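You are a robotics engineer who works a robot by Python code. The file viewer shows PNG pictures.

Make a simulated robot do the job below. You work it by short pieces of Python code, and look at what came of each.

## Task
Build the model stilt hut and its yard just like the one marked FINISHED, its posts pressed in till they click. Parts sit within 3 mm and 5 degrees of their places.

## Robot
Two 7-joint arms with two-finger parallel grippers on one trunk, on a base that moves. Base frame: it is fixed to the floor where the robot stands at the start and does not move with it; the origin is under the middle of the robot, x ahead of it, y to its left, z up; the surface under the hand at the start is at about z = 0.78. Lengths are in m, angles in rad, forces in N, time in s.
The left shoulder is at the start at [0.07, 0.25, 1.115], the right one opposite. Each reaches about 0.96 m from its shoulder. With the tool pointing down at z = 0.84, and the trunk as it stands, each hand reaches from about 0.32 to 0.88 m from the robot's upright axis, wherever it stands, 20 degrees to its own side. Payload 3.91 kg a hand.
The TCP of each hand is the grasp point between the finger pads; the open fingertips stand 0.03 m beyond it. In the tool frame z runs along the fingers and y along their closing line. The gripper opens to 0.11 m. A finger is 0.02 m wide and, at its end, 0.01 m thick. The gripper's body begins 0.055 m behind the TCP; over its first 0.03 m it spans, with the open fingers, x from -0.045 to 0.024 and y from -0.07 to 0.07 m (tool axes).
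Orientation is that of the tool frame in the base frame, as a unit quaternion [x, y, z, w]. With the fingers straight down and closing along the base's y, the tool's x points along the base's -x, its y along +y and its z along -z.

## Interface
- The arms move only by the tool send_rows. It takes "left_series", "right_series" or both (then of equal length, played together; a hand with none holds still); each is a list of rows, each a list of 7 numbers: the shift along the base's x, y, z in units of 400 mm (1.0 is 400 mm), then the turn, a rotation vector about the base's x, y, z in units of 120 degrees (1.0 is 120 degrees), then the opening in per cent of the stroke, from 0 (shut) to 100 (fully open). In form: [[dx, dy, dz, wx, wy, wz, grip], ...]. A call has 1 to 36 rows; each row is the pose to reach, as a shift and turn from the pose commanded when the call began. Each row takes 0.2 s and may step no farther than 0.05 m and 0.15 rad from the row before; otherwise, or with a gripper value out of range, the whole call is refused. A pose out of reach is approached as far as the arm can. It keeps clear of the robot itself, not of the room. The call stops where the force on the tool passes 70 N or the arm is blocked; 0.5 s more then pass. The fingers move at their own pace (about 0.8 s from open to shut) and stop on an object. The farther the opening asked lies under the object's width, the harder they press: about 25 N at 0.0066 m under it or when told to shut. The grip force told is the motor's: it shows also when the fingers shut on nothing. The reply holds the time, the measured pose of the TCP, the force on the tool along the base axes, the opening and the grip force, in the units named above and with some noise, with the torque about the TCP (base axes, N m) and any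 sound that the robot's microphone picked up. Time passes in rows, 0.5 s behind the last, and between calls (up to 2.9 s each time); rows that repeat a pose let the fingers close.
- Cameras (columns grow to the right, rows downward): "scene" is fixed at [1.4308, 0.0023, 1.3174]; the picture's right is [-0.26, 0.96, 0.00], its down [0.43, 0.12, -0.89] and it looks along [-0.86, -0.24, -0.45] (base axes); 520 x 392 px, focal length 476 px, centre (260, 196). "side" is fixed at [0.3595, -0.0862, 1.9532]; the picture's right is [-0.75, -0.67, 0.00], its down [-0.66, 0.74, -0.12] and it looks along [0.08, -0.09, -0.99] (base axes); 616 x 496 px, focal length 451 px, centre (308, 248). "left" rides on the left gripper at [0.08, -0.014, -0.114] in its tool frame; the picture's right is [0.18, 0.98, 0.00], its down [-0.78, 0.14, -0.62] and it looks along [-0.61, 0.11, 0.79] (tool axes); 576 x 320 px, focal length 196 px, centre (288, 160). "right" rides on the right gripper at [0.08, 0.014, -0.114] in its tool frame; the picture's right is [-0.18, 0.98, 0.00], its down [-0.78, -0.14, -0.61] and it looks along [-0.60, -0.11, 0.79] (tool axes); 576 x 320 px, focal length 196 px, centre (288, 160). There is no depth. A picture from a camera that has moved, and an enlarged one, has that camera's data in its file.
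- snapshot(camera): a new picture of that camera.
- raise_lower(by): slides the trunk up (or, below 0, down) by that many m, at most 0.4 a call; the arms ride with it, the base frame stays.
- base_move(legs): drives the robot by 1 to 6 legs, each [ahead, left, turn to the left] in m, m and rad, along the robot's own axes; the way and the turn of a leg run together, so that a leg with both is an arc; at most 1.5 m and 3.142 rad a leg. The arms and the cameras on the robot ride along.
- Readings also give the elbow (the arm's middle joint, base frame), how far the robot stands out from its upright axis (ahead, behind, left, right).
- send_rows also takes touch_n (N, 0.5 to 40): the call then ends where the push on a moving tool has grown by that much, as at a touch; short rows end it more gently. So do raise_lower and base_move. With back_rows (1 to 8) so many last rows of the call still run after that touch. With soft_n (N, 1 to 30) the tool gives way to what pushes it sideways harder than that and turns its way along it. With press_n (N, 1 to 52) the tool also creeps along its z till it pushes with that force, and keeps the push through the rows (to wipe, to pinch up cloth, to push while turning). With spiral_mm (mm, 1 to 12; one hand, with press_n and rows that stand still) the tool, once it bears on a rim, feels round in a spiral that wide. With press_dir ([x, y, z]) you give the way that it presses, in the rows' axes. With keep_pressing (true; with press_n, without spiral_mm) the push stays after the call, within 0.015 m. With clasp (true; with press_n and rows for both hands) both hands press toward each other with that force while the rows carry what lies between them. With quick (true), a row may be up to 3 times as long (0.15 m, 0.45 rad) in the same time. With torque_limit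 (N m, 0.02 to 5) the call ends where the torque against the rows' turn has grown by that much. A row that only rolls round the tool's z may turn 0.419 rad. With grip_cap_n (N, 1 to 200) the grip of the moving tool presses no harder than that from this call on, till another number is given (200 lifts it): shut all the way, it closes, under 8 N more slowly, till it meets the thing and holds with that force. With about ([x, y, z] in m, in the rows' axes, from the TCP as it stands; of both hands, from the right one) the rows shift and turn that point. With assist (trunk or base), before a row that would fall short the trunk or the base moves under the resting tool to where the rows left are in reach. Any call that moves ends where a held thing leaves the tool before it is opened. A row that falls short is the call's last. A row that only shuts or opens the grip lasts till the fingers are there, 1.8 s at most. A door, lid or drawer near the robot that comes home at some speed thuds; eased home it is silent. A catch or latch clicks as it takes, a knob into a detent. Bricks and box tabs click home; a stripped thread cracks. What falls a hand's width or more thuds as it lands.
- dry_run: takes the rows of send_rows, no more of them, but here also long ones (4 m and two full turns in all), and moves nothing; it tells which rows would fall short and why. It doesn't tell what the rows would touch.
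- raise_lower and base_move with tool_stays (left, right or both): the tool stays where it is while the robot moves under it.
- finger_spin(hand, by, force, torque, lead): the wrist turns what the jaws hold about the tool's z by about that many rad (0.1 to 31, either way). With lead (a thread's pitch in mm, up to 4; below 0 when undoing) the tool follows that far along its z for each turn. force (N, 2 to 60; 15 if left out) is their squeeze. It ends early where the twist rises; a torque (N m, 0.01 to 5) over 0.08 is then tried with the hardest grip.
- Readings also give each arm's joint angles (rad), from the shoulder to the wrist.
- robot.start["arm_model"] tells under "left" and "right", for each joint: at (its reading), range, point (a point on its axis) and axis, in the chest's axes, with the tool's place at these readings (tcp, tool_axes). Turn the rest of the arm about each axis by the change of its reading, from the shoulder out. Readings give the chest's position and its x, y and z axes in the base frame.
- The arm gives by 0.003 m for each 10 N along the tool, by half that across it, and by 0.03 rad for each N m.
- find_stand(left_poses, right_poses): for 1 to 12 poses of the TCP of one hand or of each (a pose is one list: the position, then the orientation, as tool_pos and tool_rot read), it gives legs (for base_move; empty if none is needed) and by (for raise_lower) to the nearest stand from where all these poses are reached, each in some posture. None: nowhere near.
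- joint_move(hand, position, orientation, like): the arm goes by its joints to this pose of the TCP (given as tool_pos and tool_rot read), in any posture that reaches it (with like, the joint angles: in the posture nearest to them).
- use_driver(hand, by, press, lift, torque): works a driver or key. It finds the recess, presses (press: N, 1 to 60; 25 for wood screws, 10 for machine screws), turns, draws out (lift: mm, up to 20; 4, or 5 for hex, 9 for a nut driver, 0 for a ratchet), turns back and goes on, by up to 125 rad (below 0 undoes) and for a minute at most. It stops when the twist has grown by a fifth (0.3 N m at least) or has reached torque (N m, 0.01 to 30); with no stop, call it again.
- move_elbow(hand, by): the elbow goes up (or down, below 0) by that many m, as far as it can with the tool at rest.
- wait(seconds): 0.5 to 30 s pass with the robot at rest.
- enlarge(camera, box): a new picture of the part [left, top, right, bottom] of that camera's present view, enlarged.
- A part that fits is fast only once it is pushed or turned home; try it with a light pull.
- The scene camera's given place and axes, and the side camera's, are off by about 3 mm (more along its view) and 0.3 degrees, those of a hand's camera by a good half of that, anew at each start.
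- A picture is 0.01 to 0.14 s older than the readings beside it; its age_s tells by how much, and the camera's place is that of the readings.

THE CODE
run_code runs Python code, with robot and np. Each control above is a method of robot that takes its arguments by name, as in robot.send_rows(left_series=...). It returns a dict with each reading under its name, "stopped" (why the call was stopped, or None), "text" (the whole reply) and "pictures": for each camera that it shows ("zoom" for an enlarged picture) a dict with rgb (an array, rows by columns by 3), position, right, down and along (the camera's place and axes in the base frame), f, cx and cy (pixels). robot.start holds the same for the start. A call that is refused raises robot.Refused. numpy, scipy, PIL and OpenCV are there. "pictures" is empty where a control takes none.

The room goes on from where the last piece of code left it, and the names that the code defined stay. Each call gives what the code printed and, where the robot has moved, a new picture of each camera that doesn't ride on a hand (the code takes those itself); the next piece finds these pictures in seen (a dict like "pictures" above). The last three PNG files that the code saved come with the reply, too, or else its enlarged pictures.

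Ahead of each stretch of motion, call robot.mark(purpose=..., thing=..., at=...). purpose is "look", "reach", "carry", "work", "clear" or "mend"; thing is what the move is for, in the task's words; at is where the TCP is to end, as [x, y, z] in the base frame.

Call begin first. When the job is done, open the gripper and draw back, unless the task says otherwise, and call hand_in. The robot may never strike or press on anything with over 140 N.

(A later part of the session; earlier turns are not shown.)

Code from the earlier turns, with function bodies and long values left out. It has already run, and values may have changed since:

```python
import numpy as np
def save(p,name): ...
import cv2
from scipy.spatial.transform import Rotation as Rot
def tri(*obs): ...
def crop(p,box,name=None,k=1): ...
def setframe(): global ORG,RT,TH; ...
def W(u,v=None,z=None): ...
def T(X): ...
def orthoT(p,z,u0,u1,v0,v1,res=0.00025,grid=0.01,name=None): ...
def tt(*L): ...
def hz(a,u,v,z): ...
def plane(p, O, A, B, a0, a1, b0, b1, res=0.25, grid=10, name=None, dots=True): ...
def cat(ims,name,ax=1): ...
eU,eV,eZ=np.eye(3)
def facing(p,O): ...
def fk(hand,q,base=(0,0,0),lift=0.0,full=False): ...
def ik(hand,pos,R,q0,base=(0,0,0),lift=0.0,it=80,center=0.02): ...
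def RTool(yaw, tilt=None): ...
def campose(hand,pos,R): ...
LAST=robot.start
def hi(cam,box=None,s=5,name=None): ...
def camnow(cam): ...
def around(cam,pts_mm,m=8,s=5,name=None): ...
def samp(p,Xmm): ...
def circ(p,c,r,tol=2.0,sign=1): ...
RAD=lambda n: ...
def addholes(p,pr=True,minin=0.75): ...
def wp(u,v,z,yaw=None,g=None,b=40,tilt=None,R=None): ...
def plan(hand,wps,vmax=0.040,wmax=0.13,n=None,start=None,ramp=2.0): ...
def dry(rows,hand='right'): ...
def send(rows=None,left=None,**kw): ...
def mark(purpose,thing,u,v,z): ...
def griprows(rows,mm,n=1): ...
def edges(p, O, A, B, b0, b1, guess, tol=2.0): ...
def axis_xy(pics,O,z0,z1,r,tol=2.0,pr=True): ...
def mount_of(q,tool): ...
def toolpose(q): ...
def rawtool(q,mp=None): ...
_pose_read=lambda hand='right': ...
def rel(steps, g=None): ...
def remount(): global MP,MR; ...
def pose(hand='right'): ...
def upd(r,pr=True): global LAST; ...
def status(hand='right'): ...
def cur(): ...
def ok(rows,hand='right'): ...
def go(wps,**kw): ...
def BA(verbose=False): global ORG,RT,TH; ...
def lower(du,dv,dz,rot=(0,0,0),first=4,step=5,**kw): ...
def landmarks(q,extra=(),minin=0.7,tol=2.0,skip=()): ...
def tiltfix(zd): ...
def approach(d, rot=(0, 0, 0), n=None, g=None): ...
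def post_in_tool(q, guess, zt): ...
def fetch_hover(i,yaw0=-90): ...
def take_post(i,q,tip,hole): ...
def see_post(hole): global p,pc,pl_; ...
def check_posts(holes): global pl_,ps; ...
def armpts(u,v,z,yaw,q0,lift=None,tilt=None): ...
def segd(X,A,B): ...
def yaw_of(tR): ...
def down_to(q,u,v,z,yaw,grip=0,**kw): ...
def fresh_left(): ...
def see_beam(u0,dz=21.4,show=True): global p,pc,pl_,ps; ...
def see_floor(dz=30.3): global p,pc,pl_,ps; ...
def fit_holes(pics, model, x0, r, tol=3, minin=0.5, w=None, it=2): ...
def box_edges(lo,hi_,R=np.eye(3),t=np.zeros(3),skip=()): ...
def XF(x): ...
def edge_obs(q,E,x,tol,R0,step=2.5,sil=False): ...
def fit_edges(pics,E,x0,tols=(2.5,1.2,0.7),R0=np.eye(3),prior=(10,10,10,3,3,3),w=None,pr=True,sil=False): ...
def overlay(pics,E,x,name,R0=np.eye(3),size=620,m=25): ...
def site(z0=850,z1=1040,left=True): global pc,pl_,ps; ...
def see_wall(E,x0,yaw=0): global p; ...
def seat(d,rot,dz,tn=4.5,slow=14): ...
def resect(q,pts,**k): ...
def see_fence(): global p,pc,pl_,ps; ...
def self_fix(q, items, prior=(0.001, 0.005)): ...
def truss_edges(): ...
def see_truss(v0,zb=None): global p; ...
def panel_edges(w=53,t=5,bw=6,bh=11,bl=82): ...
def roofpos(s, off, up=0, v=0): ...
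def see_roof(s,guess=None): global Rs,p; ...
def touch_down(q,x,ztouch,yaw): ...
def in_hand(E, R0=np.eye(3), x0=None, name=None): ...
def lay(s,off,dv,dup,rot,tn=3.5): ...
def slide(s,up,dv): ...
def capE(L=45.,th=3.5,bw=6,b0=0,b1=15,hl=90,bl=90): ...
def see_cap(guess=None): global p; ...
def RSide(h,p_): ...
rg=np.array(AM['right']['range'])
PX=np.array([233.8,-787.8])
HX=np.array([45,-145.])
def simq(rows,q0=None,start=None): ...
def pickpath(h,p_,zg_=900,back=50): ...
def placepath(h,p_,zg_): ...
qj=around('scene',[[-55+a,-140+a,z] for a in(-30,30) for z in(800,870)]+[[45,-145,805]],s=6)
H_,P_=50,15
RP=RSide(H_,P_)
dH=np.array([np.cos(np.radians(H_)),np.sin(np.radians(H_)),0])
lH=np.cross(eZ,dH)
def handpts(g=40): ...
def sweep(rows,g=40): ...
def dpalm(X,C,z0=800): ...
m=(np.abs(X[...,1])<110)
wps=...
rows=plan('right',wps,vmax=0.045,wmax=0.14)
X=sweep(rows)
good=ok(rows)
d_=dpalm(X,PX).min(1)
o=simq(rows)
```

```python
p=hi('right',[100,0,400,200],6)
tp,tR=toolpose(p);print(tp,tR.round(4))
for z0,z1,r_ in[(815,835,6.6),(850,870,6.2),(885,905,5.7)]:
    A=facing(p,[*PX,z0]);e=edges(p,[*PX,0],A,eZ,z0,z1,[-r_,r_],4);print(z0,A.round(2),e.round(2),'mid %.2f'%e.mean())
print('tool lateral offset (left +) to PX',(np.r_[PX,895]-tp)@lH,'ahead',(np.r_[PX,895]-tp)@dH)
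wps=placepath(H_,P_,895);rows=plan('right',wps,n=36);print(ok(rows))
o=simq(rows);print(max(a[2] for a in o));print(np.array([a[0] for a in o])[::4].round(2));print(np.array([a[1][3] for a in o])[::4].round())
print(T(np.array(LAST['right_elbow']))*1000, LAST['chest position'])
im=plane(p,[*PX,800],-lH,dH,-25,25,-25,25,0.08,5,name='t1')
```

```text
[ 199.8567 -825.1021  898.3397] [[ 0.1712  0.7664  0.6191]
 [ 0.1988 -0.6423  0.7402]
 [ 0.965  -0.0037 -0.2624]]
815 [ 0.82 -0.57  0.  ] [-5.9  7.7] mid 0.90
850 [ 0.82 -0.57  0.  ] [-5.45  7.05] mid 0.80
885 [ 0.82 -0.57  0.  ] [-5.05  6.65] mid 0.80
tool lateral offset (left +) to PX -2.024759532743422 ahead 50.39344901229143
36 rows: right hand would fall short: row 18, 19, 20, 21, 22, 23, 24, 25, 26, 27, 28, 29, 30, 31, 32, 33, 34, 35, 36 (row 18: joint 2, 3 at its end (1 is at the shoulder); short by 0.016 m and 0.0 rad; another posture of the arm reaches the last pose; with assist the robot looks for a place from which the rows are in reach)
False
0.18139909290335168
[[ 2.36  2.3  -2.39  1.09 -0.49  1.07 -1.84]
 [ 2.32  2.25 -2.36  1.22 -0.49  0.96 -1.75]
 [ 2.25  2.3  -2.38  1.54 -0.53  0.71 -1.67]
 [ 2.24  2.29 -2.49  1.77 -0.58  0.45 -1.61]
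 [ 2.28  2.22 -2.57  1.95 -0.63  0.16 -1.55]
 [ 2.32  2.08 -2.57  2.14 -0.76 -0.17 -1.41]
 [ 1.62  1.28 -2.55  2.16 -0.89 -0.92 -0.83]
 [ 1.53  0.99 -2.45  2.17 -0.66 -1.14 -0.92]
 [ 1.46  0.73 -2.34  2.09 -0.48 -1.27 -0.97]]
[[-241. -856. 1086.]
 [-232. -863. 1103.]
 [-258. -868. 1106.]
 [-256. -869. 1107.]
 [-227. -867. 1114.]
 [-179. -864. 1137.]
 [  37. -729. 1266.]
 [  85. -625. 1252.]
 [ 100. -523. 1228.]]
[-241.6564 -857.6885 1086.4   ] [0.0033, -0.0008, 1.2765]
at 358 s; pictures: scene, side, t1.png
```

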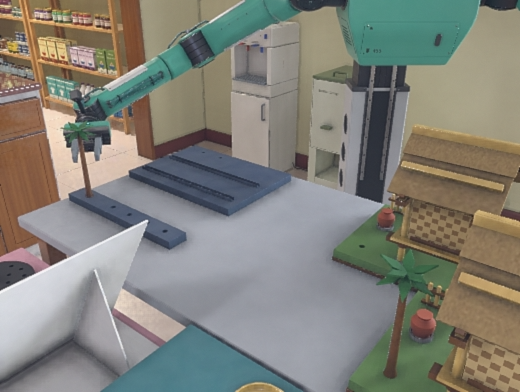

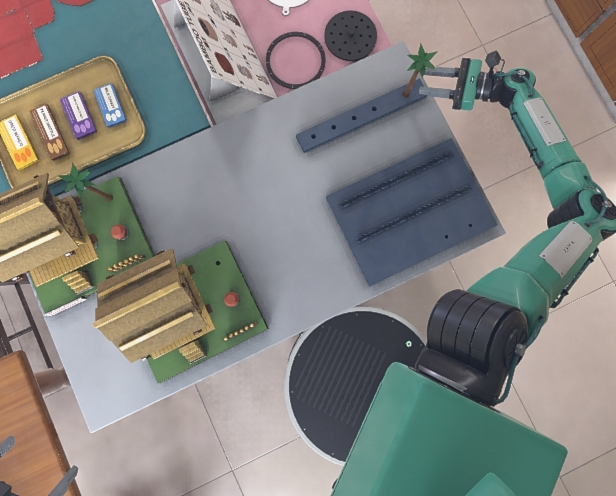

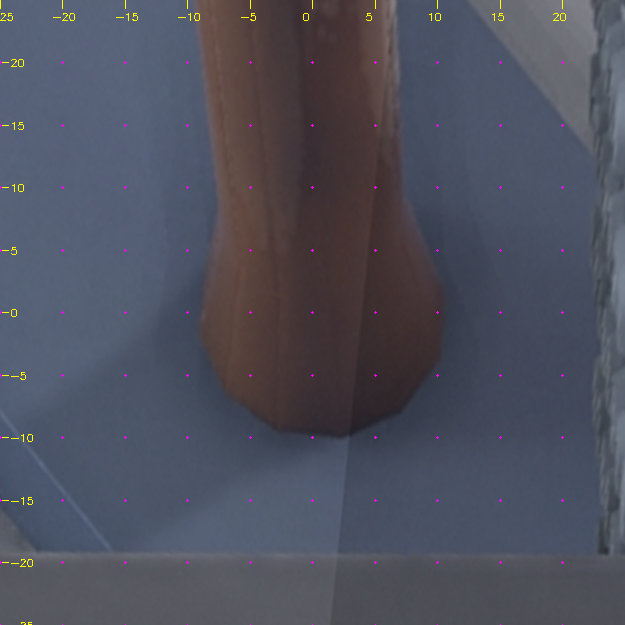

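```python
import itertools,re
def tryp(mid,n=36):
    wps=[wp(*PX,895,R=RP,b=0),wp(*PX,950,R=RP,b=20)]+[wp(u,v,z,R=RSide(h,p_),b=100) for u,v,z,h,p_ in mid]+[wp(*HX,955,R=RP,b=25),wp(*HX,900,R=RP)]
    rows=plan('right',wps,n=n);t=robot.dry_run(right_series=rows)['text'].strip()
    return 'OK' if t=='every row is in reach' else re.sub(r'row ([\d, ]+)\(',lambda m:'%d rows ('%len(m.group(1).split(',')),t)[28:130]
for mid in [[(170,-480,960,50,15)],[(250,-480,960,50,15)],[(280,-560,960,50,15),(200,-280,960,50,15)],[(170,-480,900,50,15)],[(170,-480,1060,50,15)],[(170,-480,960,70,15)],[(170,-480,960,30,15)],[(170,-480,960,50,30)],[(170,-480,960,50,0)],[(220,-480,960,70,15)],[(220,-480,960,20,15)],[(220,-480,900,50,0)],[(220,-480,960,50,35)]]:
    print(mid,tryp(mid))
```

```text
[(170, -480, 960, 50, 15)]  19 rows (row 18: joint 2, 3 at its end (1 is at the shoulder); short by 0.016 m and 0.0 rad; another 
[(250, -480, 960, 50, 15)]  20 rows (row 17: joint 2, 3 at its end (1 is at the shoulder); short by 0.011 m and 0.0 rad; another 
[(280, -560, 960, 50, 15), (200, -280, 960, 50, 15)]  20 rows (row 17: joint 2, 3 at its end (1 is at the shoulder); short by 0.019 m and 0.0 rad; another 
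[(170, -480, 900, 50, 15)]  21 rows (row 16: joint 2, 3 at its end (1 is at the shoulder); short by 0.011 m and 0.0 rad; another 
[(170, -480, 1060, 50, 15)] OK
[(170, -480, 960, 70, 15)]  18 rows (row 19: joint 2, 3 at its end (1 is at the shoulder); short by 0.008 m and 0.0 rad; another 
[(170, -480, 960, 30, 15)]  21 rows (row 16: joint 2, 3 at its end (1 is at the shoulder); short by 0.008 m and 0.017 rad; anothe
[(170, -480, 960, 50, 30)] OK
[(170, -480, 960, 50, 0)]  20 rows (row 17: joint 2, 3 at its end (1 is at the shoulder); short by 0.025 m and 0.017 rad; anothe
[(220, -480, 960, 70, 15)]  18 rows (row 19: joint 2, 3 at its end (1 is at the shoulder); short by 0.022 m and 0.017 rad; anothe
[(220, -480, 960, 20, 15)]  22 rows (row 15: joint 2, 3 at its end (1 is at the shoulder); short by 0.011 m and 0.017 rad; anothe
[(220, -480, 900, 50, 0)]  22 rows (row 15: joint 2, 3 at its end (1 is at the shoulder); short by 0.018 m and 0.017 rad; anothe
[(220, -480, 960, 50, 35)] OK
at 358 s; pictures: scene, side
```

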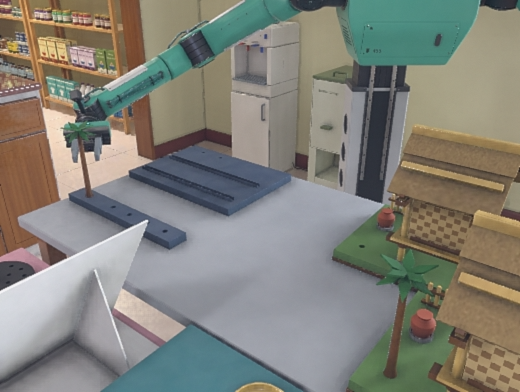

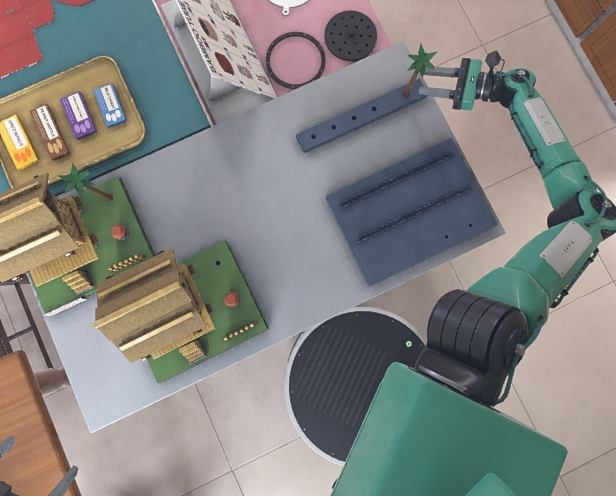

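```python
b=LAST['robot x, y, heading'];lift=LAST['chest position'][2]-1.1154
def swivel(pos,R,N=120,seed=0):
    rs=np.random.RandomState(seed);S=[]
    for i in range(N):
        q=rs.uniform(rg[:,0],rg[:,1])
        for k in range(60):
            p_,Rt,pts,ax=fk('right',q,b,lift,True);e=np.r_[pos-p_,0.3*Rot.from_matrix(R@Rt.T).as_rotvec()]
            if np.linalg.norm(e)<5e-4: break
            J=np.vstack([np.cross(ax,p_-pts).T,0.3*ax.T]);dq=J.T@np.linalg.solve(J@J.T+1e-4*np.eye(6),e);q=np.clip(q+dq*min(1,0.4/np.abs(dq).max()),rg[:,0],rg[:,1])
        if np.linalg.norm(e)<1e-3: S.append(np.r_[q,T(pts[3])*1000])
    S=np.array(S);return S[np.argsort(S[:,9])]
for P3 in [(*HX,900),(110,-320,1000),(170,-480,1050)]:
    S=swivel(W(np.array(P3)/1000),RP);print(P3,len(S));print(S[np.unique(np.linspace(0,len(S)-1,14).astype(int))].round(2))
```

```text
(np.float64(45.0), np.float64(-145.0), 900) 78
[[  -0.17    0.04   -0.13    1.99    0.16   -0.51    3.   -325.86 -547.14  879.2 ]
 [  -0.18   -0.05   -0.07    1.99    0.26   -0.53    2.82 -349.05 -522.8   879.9 ]
 [  -0.18   -0.08   -0.04    1.99   -2.84    0.54   -0.39 -357.19 -513.2   880.8 ]
 [  -0.14    0.16   -0.22    1.99   -0.01   -0.5    -3.   -289.61 -578.68  882.62]
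 [  -0.11    0.28   -0.32    1.99   -0.17   -0.51   -2.73 -250.82 -605.77  891.17]
 [  -0.08    0.36   -0.4     1.99    2.86    0.53    0.6  -222.32 -621.08  899.94]
 [  -0.15   -0.4     0.2     1.99   -2.59    0.69   -0.94 -419.46 -409.91  908.18]
 [  -0.15   -0.4     0.2     1.99   -2.59    0.69   -0.94 -419.47 -409.91  908.18]
 [  -0.15   -0.4     0.2     1.99    0.55   -0.69    2.2  -419.46 -409.9   908.19]
 [   0.15    0.66   -0.77    1.99   -0.56   -0.7    -1.94 -104.26 -654.69  957.98]
 [   0.27    0.74   -0.95    1.98   -0.61   -0.77   -1.77  -64.54 -654.25  985.49]
 [   0.51    0.83   -1.26    1.98   -0.64   -0.89   -1.54   -9.25 -641.03 1032.36]
 [   0.96    0.84   -1.81    1.98   -0.63   -1.08   -1.23   57.21 -592.64 1110.74]
 [   1.51    0.53   -2.57    1.98   -0.47   -1.38   -0.72   96.15 -443.65 1238.59]]
(110, -320, 1000) 86
[[  -0.11   -0.08    0.51    2.24    0.81   -1.07    2.42 -333.28 -506.01  877.89]
 [   0.14   -0.4     0.8     2.24   -2.39    1.37   -1.04 -333.7  -354.97  908.46]
 [   0.14   -0.4     0.8     2.24    0.75   -1.37    2.1  -333.66 -354.93  908.47]
 [  -0.31    0.44    0.22    2.24    0.66   -0.65    3.   -262.77 -700.22  927.09]
 [  -0.36    0.69    0.1     2.24    0.41   -0.51   -2.85 -210.2  -763.4   980.8 ]
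 [  -0.34    1.07   -0.14    2.24   -0.22   -0.47   -1.96 -119.53 -812.03 1086.02]
 [  -0.21    1.26   -0.37    2.24   -0.51   -0.55   -1.54  -70.82 -812.16 1147.87]
 [  -0.16    1.3    -0.45    2.24    2.59    0.57    1.67  -61.97 -810.19 1159.61]
 [   0.39    1.42   -1.08    2.24   -0.68   -0.67   -1.23  -25.51 -794.34 1209.25]
 [   0.91    1.44   -1.63    2.24    2.42    0.72    2.01  -10.2  -783.49 1231.  ]
 [   1.55   -0.4     2.34    2.24   -0.05   -1.94    0.8   -91.06 -165.28 1256.61]
 [   1.75    1.34   -2.57    2.24   -0.78   -0.85   -0.94   21.66 -750.24 1278.42]
 [   1.74   -0.18    2.56    2.24    2.86    1.88   -2.66  -26.05 -217.94 1328.67]
 [  -1.11    2.57   -0.15    2.24   -0.72   -1.45   -0.28   80.93 -492.01 1407.53]]
(170, -480, 1050) 88
[[   0.01    0.14    0.93    2.13   -1.99    1.38   -0.78 -241.55 -554.82  882.94]
 [   0.36   -0.06    1.18    2.13   -2.2     1.76   -1.   -183.93 -411.11  905.08]
 [   0.62   -0.14    1.39    2.13    0.75   -1.98    1.94 -133.61 -334.14  955.25]
 [   2.67    2.57   -2.45    2.13    1.36   -0.74    2.59 -263.18 -771.49  977.08]
 [   2.08    2.08   -2.41    2.13    1.31   -0.08    2.99 -198.16 -882.66 1175.66]
 [  -1.13    1.1     0.76    2.13    1.04   -0.03   -3.   -191.28 -884.57 1190.85]
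 [   1.99    2.04   -2.37    2.13   -2.41    0.02    0.45 -189.31 -884.98 1195.28]
 [   1.96    2.02   -2.36    2.13    2.86    0.02    1.47 -186.06 -885.36 1201.64]
 [   1.77    1.95   -2.25    2.13    1.76    0.12    2.63 -167.65 -884.92 1237.45]
 [   0.77    1.84   -1.5     2.13    1.72    0.46    2.84 -104.64 -853.15 1341.44]
 [   1.79    0.2     2.26    2.13   -0.71   -2.01    0.47   62.54 -348.19 1350.17]
 [   0.32    1.88   -1.15    2.13   -1.39   -0.6    -0.26  -78.5  -828.16 1377.03]
 [  -0.31    2.06   -0.76    2.13   -1.32   -0.91   -0.16  -22.47 -750.37 1438.5 ]
 [   2.46    0.84    2.48    2.13   -1.21   -1.25   -0.04   28.56 -640.2  1468.52]]
at 358 s; pictures: none, as the robot has not moved
```

```python
d=dH*50.2-lH*2.8+eZ*-2.0
rows=griprows(approach(d,(0.13,0.16,0)),0);print(len(rows),ok(rows),np.array(rows)[:,6])
r=send(rows)
p=hi('right',[100,0,400,200],6);tp,tR=toolpose(p);tpP,tRP=tp,tR;pP=p
B=[[233.8+a,-788.2+b_,z] for a in(-50,50) for b_ in(-50,50) for z in(780,1000)]
qs=around('side',B,s=6,m=3);qc=around('scene',B,s=6,m=3)
cat([qs['rgb'],qc['rgb'],cv2.resize(p['rgb'],None,fx=0.5,fy=0.5,interpolation=cv2.INTER_AREA)],'t1')
print(tp,tR.round(4))
for z0,z1,r_ in[(815,835,6.6),(920,935,5.4)]: print(z0,axis_xy([qs,qc],[*PX,z0],z0,z1,r_))
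```

```text
6 True [36.3636 36.3636 36.3636 36.3636 36.3636  0.    ]
t 359.6 | T [ 235.3 -790.3  894. ] yaw -130.99 zdir [ 0.6194  0.7402 -0.2617] | F [-0.4 -0.4  0. ] tq [-0.02  0.03  0.02] w 0.0106 gf 24.9 | q [ 2.44  2.26 -2.46  1.09 -0.5   1.01 -1.82] elb z 1.077
[ 235.2593 -790.2671  894.0154] [[ 0.1717  0.7661  0.6194]
 [ 0.1975 -0.6427  0.7402]
 [ 0.9651 -0.0047 -0.2617]]
    side [-0.79 -0.61] [-6.95  6.3 ] mid -0.32 width 13.25
    scene [-0.86  0.52] [-7.65  5.65] mid -1.00 width 13.30
815 [ 234.6362 -788.3497]
    side [-0.79 -0.61] [-5.8   4.25] mid -0.77 width 10.05
    scene [-0.86  0.52] [-6.9  3.4] mid -1.75 width 10.30
920 [ 235.3778 -788.5728]
at 360 s; pictures: scene, side
```

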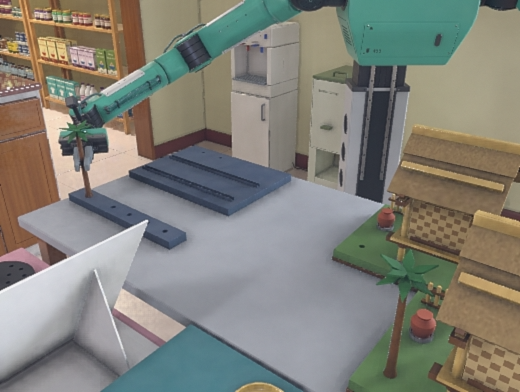

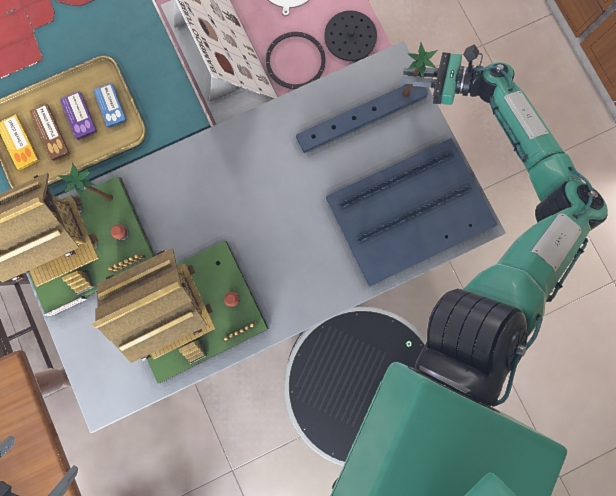

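```python
cat([qs['rgb'],qc['rgb']],'t2')
save(crop(p,[500,0,1500,1100],None,0.7),'t3.png')
def carry(mid,zh=930):
    u0,v0,z0=T(pose('right')[0])*1000
    return [wp(u0,v0,z0+55,R=RP,b=20)]+[wp(u,v,z,R=RSide(h,p_),b=100) for u,v,z,h,p_ in mid]+[wp(*HX,zh+40,R=RP,b=30),wp(*HX,zh,R=RP)]
for mid in [[(170,-480,1060,50,15)],[(170,-520,1060,50,15)],[(170,-520,1030,50,15)],[(170,-520,1030,50,22)],[(170,-520,1000,50,25)],[(170,-560,1080,50,15)],[(170,-560,1050,50,22)]]:
    rows=plan('right',carry(mid),vmax=0.03,ramp=4);t=robot.dry_run(right_series=rows)['text'].strip()
    o=simq(rows);Q=np.array([a[0] for a in o])
    print(mid,len(rows),t[:110],'| err %.4f'%max(a[2] for a in o),np.abs(np.diff(Q,axis=0)).max(0).round(2),Q[-1].round(2))
```

```text
[(170, -480, 1060, 50, 15)] 31 every row is in reach | err 0.0016 [0.1  0.15 0.09 0.11 0.12 0.17 0.18] [ 1.44  0.69 -2.36  2.05 -0.49 -1.29 -0.93]
[(170, -520, 1060, 50, 15)] 31 every row is in reach | err 0.0042 [0.11 0.16 0.08 0.12 0.11 0.18 0.17] [ 1.44  0.69 -2.36  2.05 -0.49 -1.29 -0.93]
[(170, -520, 1030, 50, 15)] 30 every row is in reach | err 0.0361 [0.17 0.19 0.06 0.12 0.25 0.21 0.31] [ 1.43  0.69 -2.35  2.05 -0.5  -1.29 -0.93]
[(170, -520, 1030, 50, 22)] 30 every row is in reach | err 0.0000 [0.07 0.14 0.1  0.12 0.04 0.15 0.09] [ 1.43  0.7  -2.35  2.05 -0.5  -1.28 -0.93]
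[(170, -520, 1000, 50, 25)] 30 every row is in reach | err 0.0000 [0.08 0.13 0.09 0.12 0.05 0.14 0.09] [ 1.43  0.7  -2.34  2.05 -0.5  -1.28 -0.94]
[(170, -560, 1080, 50, 15)] 31 every row is in reach | err 0.0001 [0.08 0.16 0.11 0.12 0.09 0.17 0.13] [ 1.44  0.69 -2.36  2.05 -0.49 -1.29 -0.93]
[(170, -560, 1050, 50, 22)] 30 every row is in reach | err 0.0000 [0.08 0.13 0.07 0.13 0.04 0.14 0.06] [ 1.4   0.72 -2.31  2.05 -0.51 -1.27 -0.97]
at 360 s; pictures: scene, side, t2.png, t3.png
```

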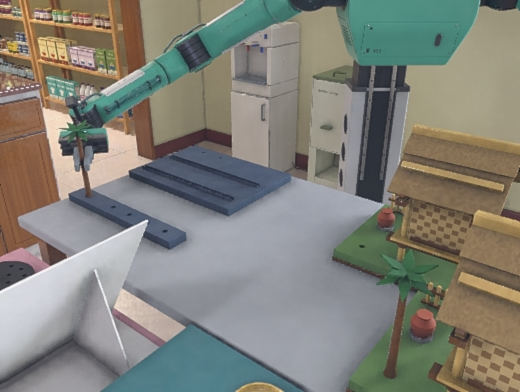

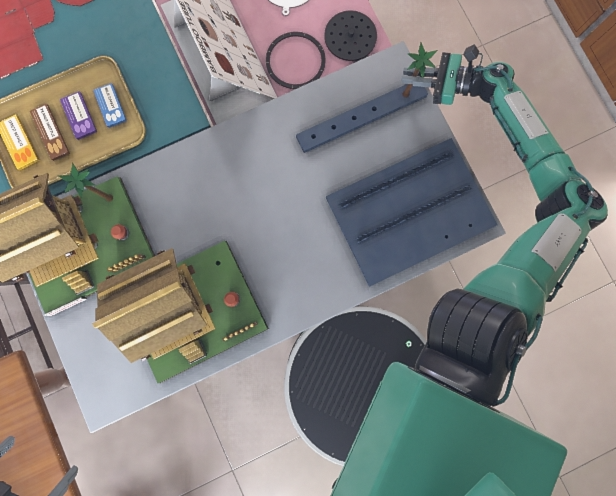

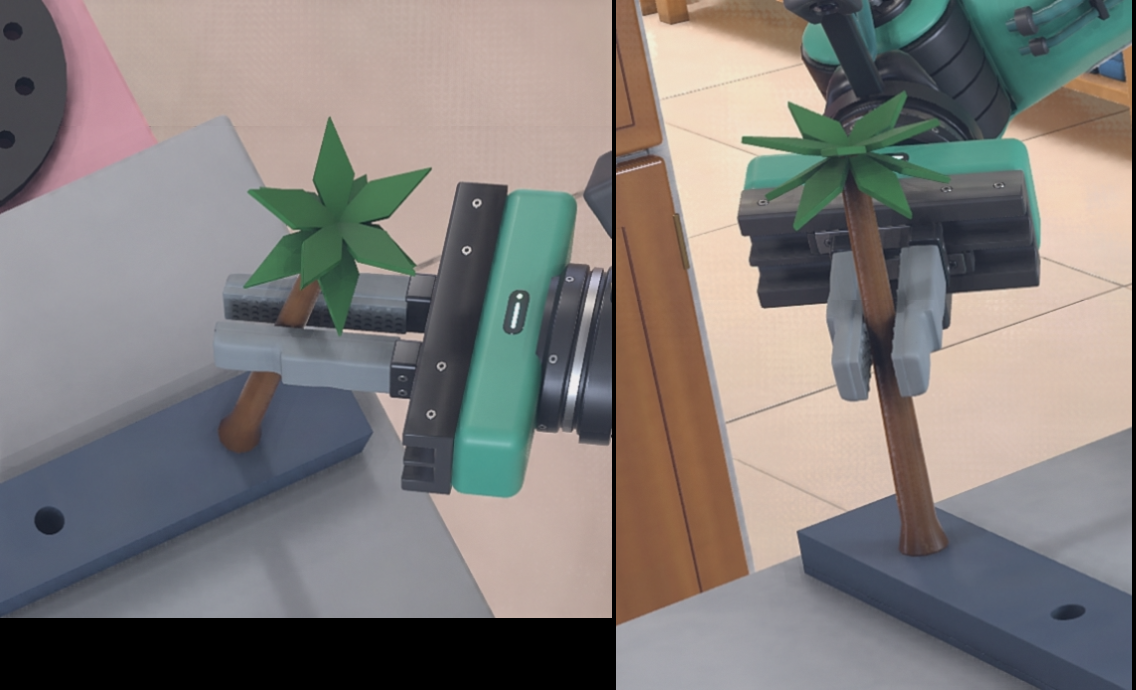

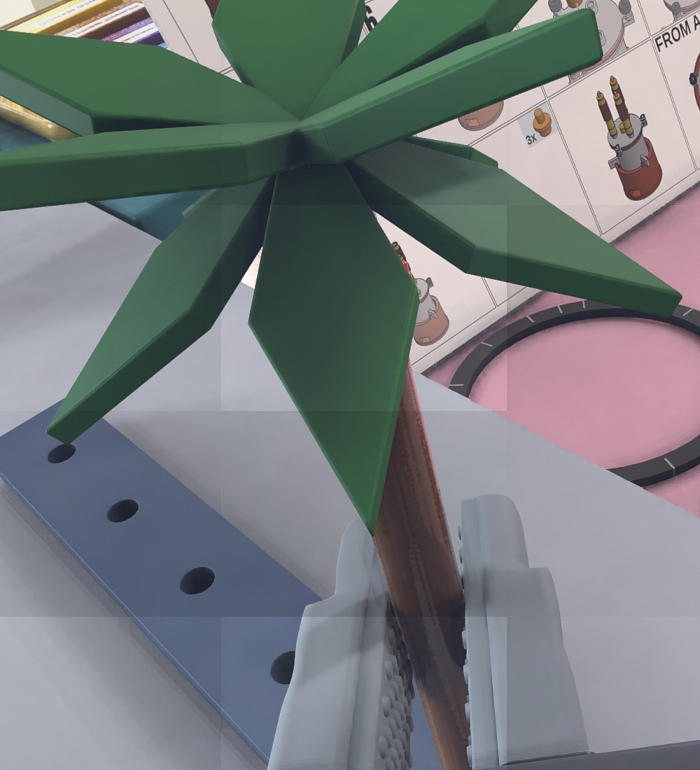

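```python
u0,v0,z0=T(pose('right')[0])*1000
mark('carry','palm',*HX,899.3)
wps=[wp(u0,v0,z0+58,R=RP,b=22),wp(170,-540,1030,R=RSide(50,23),b=100),wp(68,-235,975,R=RP,b=50),wp(*HX,950,R=RP,b=20),wp(*HX,926,R=RP)]
rows=plan('right',wps,vmax=0.028,ramp=4.5);print(len(rows),ok(rows));print(np.round([RT.T@np.array(r_[:3])*400 for r_ in rows[:5]],1))
r=go(wps,vmax=0.028,ramp=4.5)
B=[[45+a,-145+b_,z] for a in(-50,50) for b_ in(-50,50) for z in(800,1020)]
qs=around('side',B,s=6,m=3);qc=around('scene',B,s=6,m=3);ql=around('left',B,s=6,m=3)
p=hi('right',[100,0,400,200],6)
cat([qs['rgb'],qc['rgb'],ql['rgb']],'t1');save(crop(p,[500,0,1500,1200],None,0.7),'t3.png')
```

```text
32 True
[[ 0.   0.   3.1]
 [ 0.   0.  12.3]
 [ 0.   0.  27.7]
 [-0.6  2.3 49. ]
 [-5.7 21.8 64.8]]
t 366.9 | T [  46.2 -145.   925.4] yaw -130.59 zdir [ 0.6225  0.7371 -0.2632] | F [-0.1  0.4  0.5] tq [-0.02  0.    0.  ] w 0.0106 gf 24.6 | q [ 1.22  0.81 -2.08  2.05 -0.55 -1.19 -1.12] elb z 1.1689
at 367 s; pictures: scene, side, t1.png, t3.png
```

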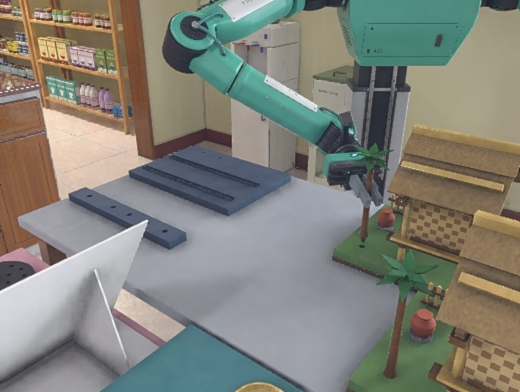

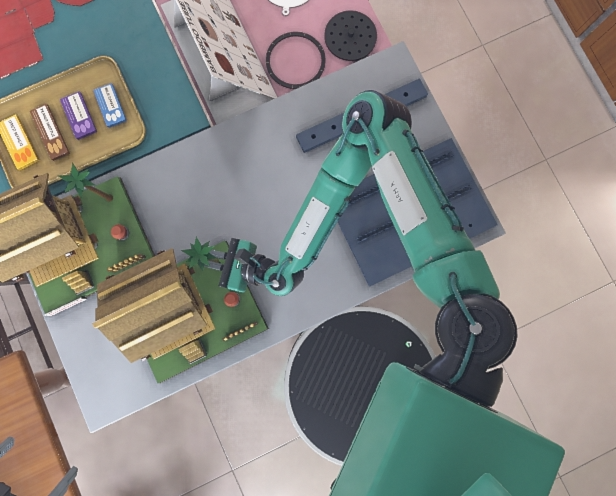

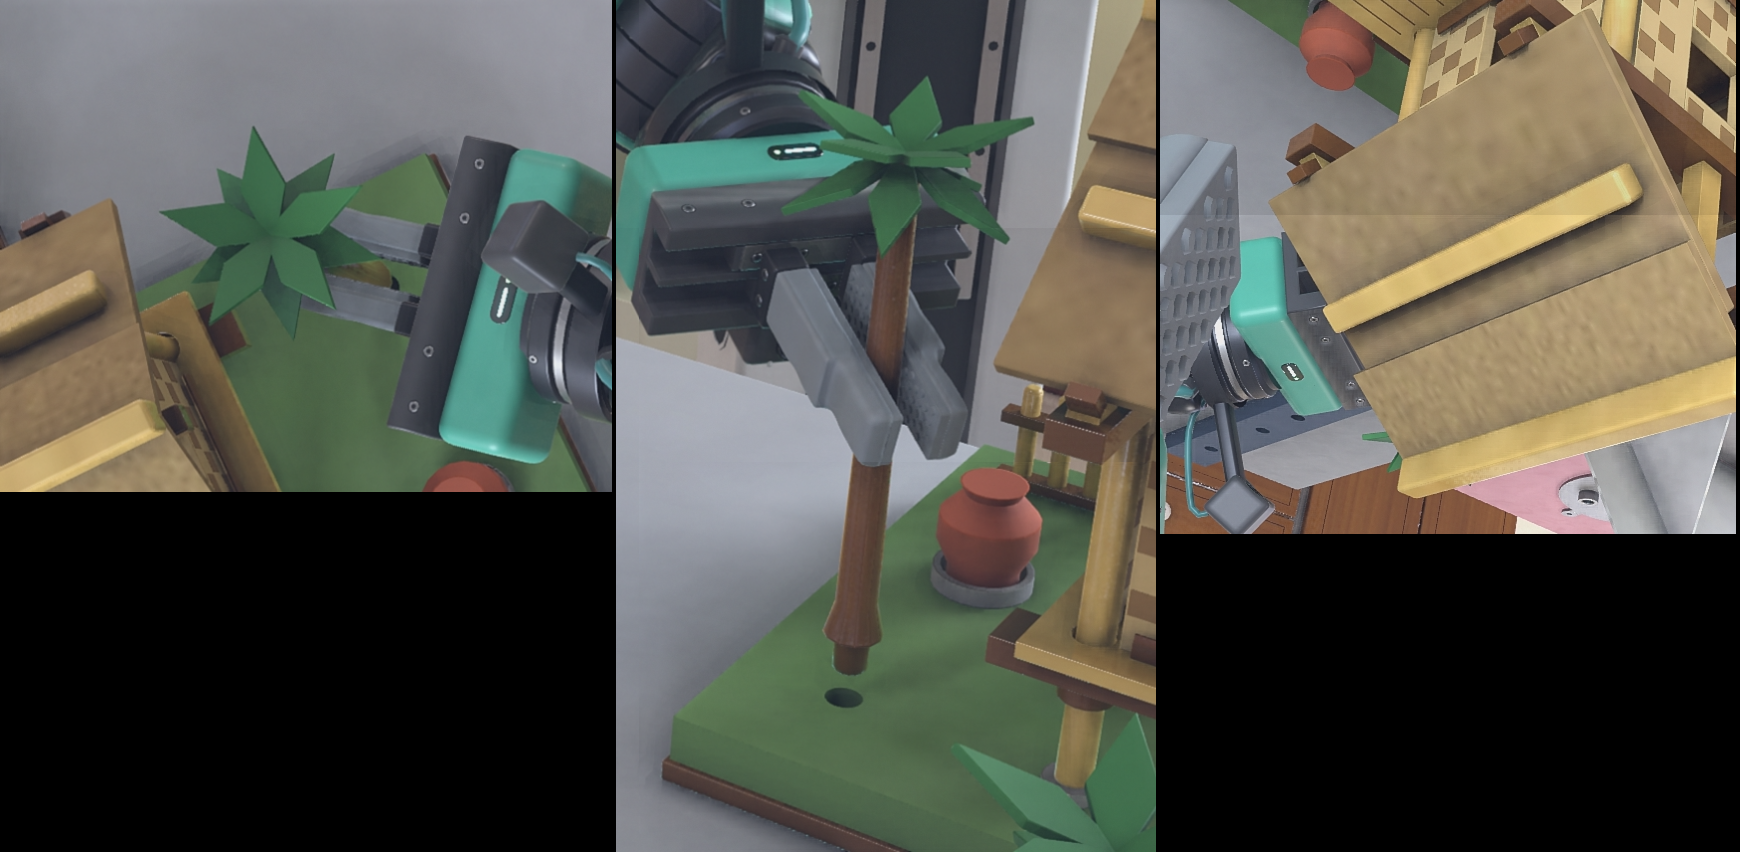

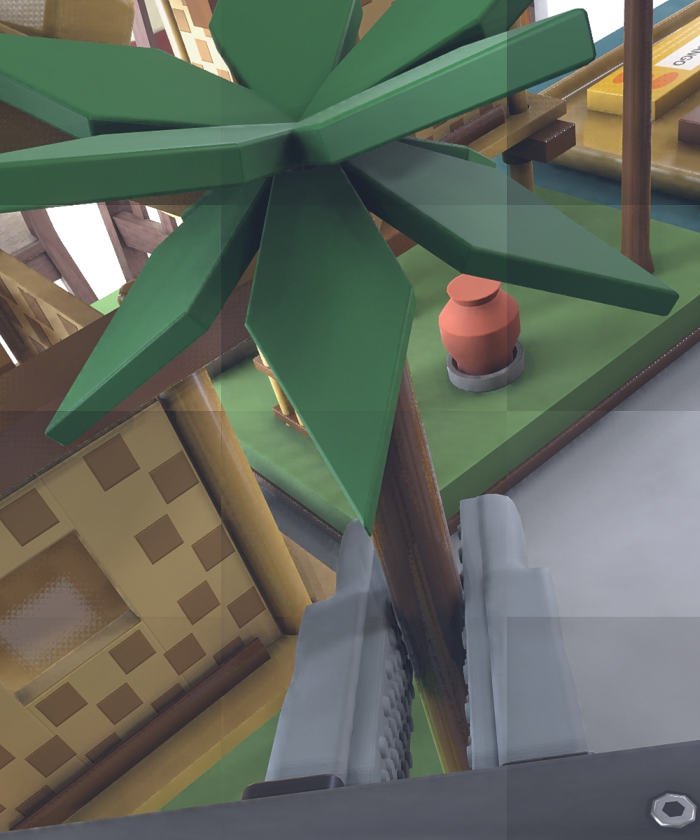

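```python
tp,tR=toolpose(p);print(tp,tR.round(4))
zf=800+tp[2]-tpP[2];print('foot z',zf)
A=facing(qc,[*HX,810]);print('scene right',A, 'view dir',np.cross(eZ,A))
im1=plane(qc,[*HX,0],A,eZ,-22,22,798,850,0.075,2.5 if 0 else 5)
im2=plane(qs,[*HX,zf],eU,eV,-22,22,-26,26,0.075,5)
im3=plane(qs,[*HX,805.3],eU,eV,-22,22,-26,26,0.075,5)
cat([im1,im2,im3],'t2')
for z0,z1,r_ in[(zf-11,zf-6,5.9),(zf+15,zf+35,6.6),(zf+110,zf+125,5.3)]:
    e=edges(qc,[*HX,0],A,eZ,z0,z1,[-r_+1,r_+1],2.5);print(round(z0),e.round(2),'mid %.2f width %.2f'%(e.mean(),e[1]-e[0]))
```

```text
[  46.2275 -145.0002  925.431 ] [[ 0.1712  0.7637  0.6225]
 [ 0.1999 -0.6456  0.7371]
 [ 0.9647 -0.0018 -0.2632]]
foot z 831.4156133316559
scene right [-0.3889  0.9213  0.    ] view dir [-0.9213 -0.3889  0.    ]
820 [-4.75  6.25] mid 0.75 width 11.00
846 [-5.85  6.95] mid 0.55 width 12.80
941 [-5.   5.3] mid 0.15 width 10.30
at 367 s; pictures: t2.png
```

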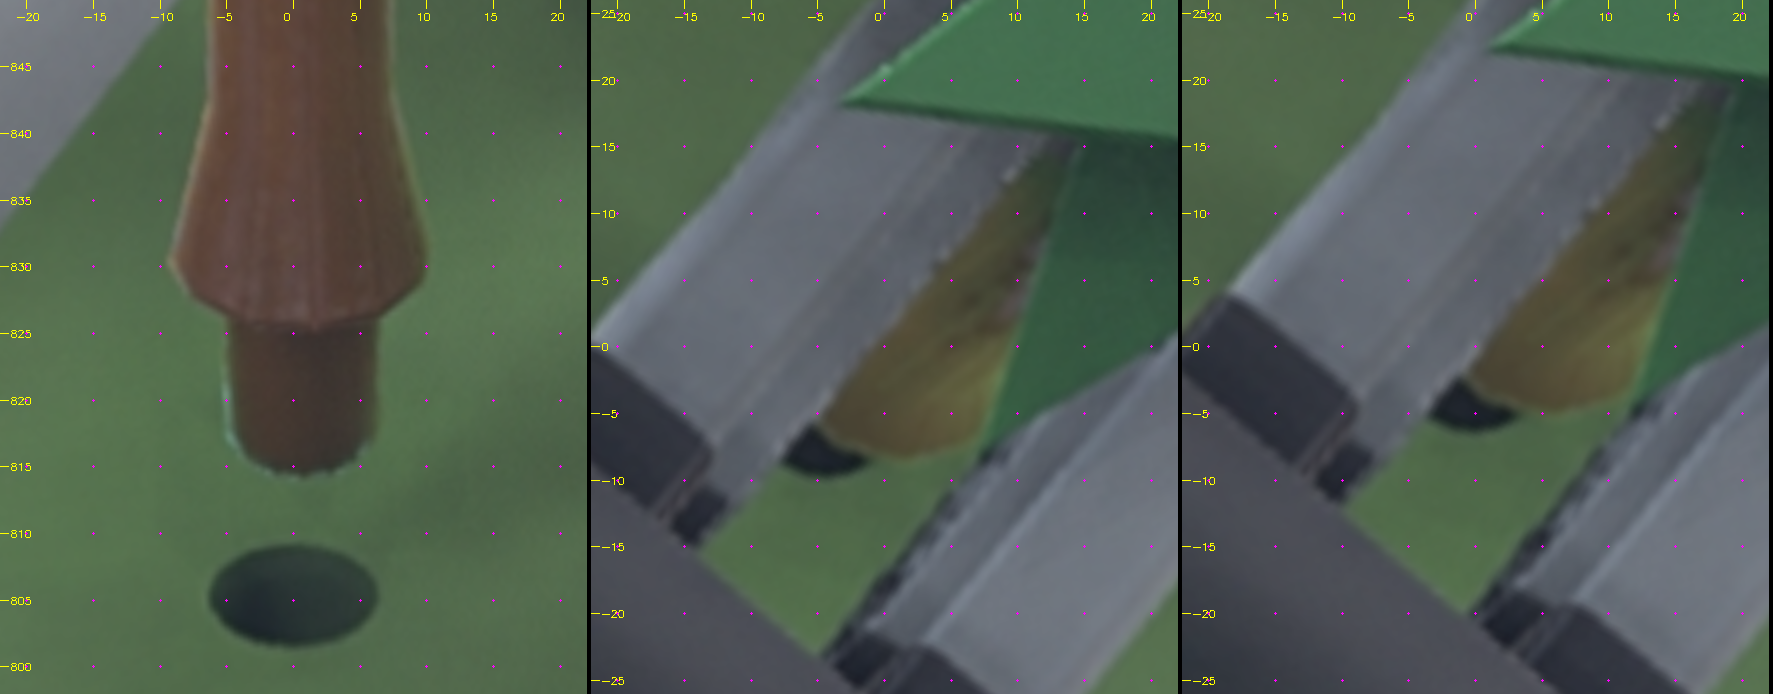

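```python
r=send(rel([(-0.9,-1.0,-3),(-1.1,-1.2,-7),(-1.1,-1.2,-10),(-1.1,-1.2,-13),(-1.1,-1.2,-17),(-1.1,-1.2,-21),(-1.1,-1.2,-24),(-1.1,-1.2,-26),(-1.1,-1.2,-27.5),(-1.1,-1.2,-29)]),touch_n=3)
print(r['text'][-300:] if 'sound' in r['text'] else '')
qs=around('side',B,s=6,m=3);qc=around('scene',B,s=6,m=3)
im1=plane(qc,[*HX,0],A,eZ,-22,22,795,850,0.075,5);im2=plane(qs,[*HX,805.3],eU,eV,-22,22,-26,26,0.075,5)
cat([im1,im2,qc['rgb']],'t1')
```

```text
t 369.5 | T [  43.1 -145.9  898.6] yaw -130.79 zdir [ 0.6213  0.7379 -0.2634] | F [ 0.2 -0.2 -0.2] tq [-0.    0.01  0.03] w 0.0106 gf 24.9 | q [ 1.17  0.79 -2.08  2.   -0.6  -1.19 -1.08] elb z 1.1533
   >> stopped in row 10 (right hand): the force on the tool changed by as much as was asked; the commanded pose now lies on the row's line, as far along as the tool got
at 370 s; pictures: scene, side, t1.png
```

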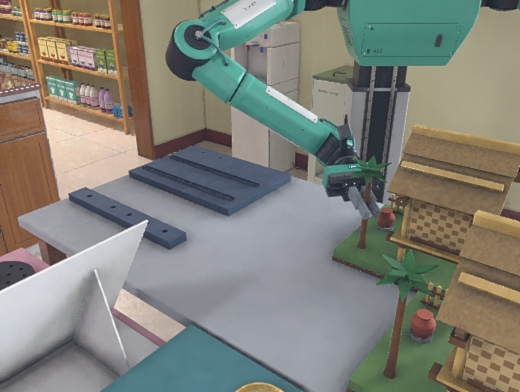

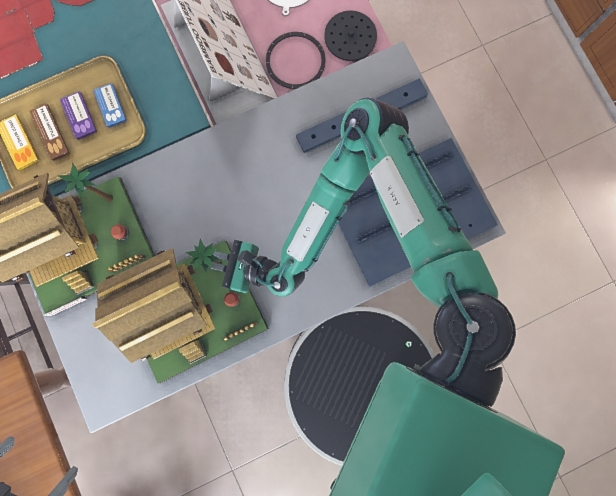

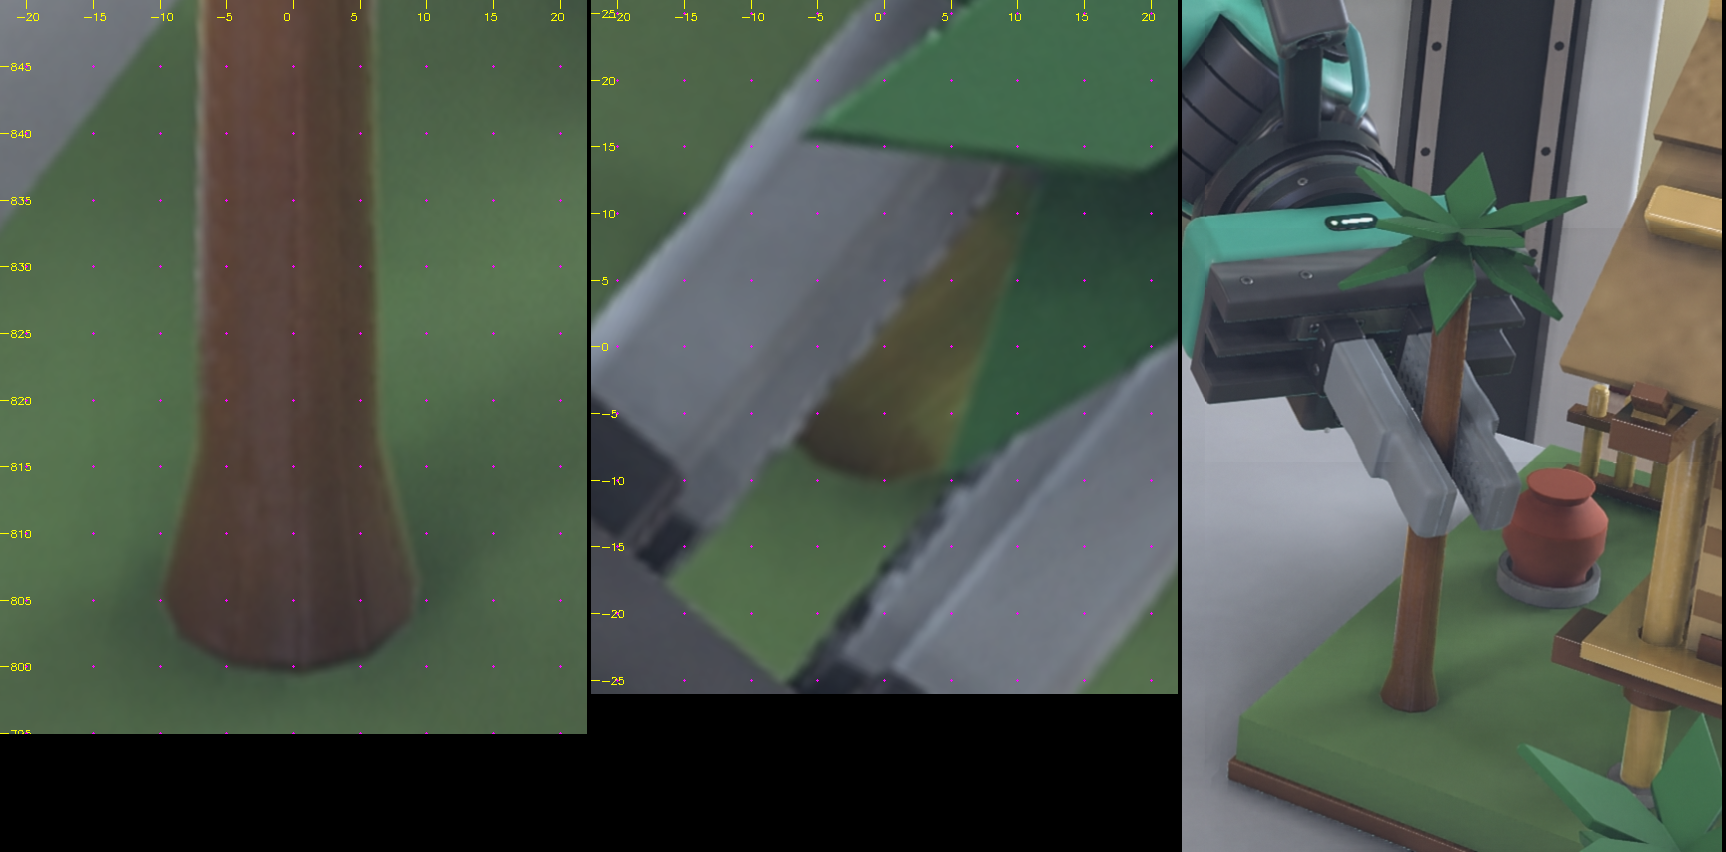

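```python
c0=T(pose('right')[0])*1000
end=np.array([15,-340,975.]);mark('clear','palm',*end)
rows=plan('right',[wp(*(c0-dH*75+eZ*8),R=RP,b=28),wp(*end,R=RSide(50,25))],vmax=0.035)
X=sweep(rows,40);print(dpalm(X,HX,805.3).min(1).round(),X[...,2].min(1).round())
rows=[[0,0,0,0,0,0,40/1.1]]+[r_[:6]+[40/1.1] for r_ in rows];print(len(rows))
if ok(rows): r=send(rows)
B=[[u,v,z] for u in(-165,100) for v in(-195,120) for z in(780,1065)]
fs=around('side',B,s=5,m=3);fc=around('scene',B,s=5,m=3)
save(fs,'t1.png');save(fc,'t2.png')
```

```text
[ 12.  12.  32.  36.  39.  57.  82. 102. 109.] [870. 873. 877. 890. 907. 924. 940. 950. 953.]
10
t 372.2 | T [  16.1 -340.9  975. ] yaw -129.83 zdir [ 0.5843  0.6965 -0.4164] | F [-0.7 -0.2 -0.4] tq [-0.01 -0.   -0.05] w 0.0397 gf 0.1 | q [ 1.23  1.44 -2.15  2.45 -0.64 -0.92 -1.26] elb z 1.2454
at 372 s; pictures: scene, side, t1.png, t2.png
```

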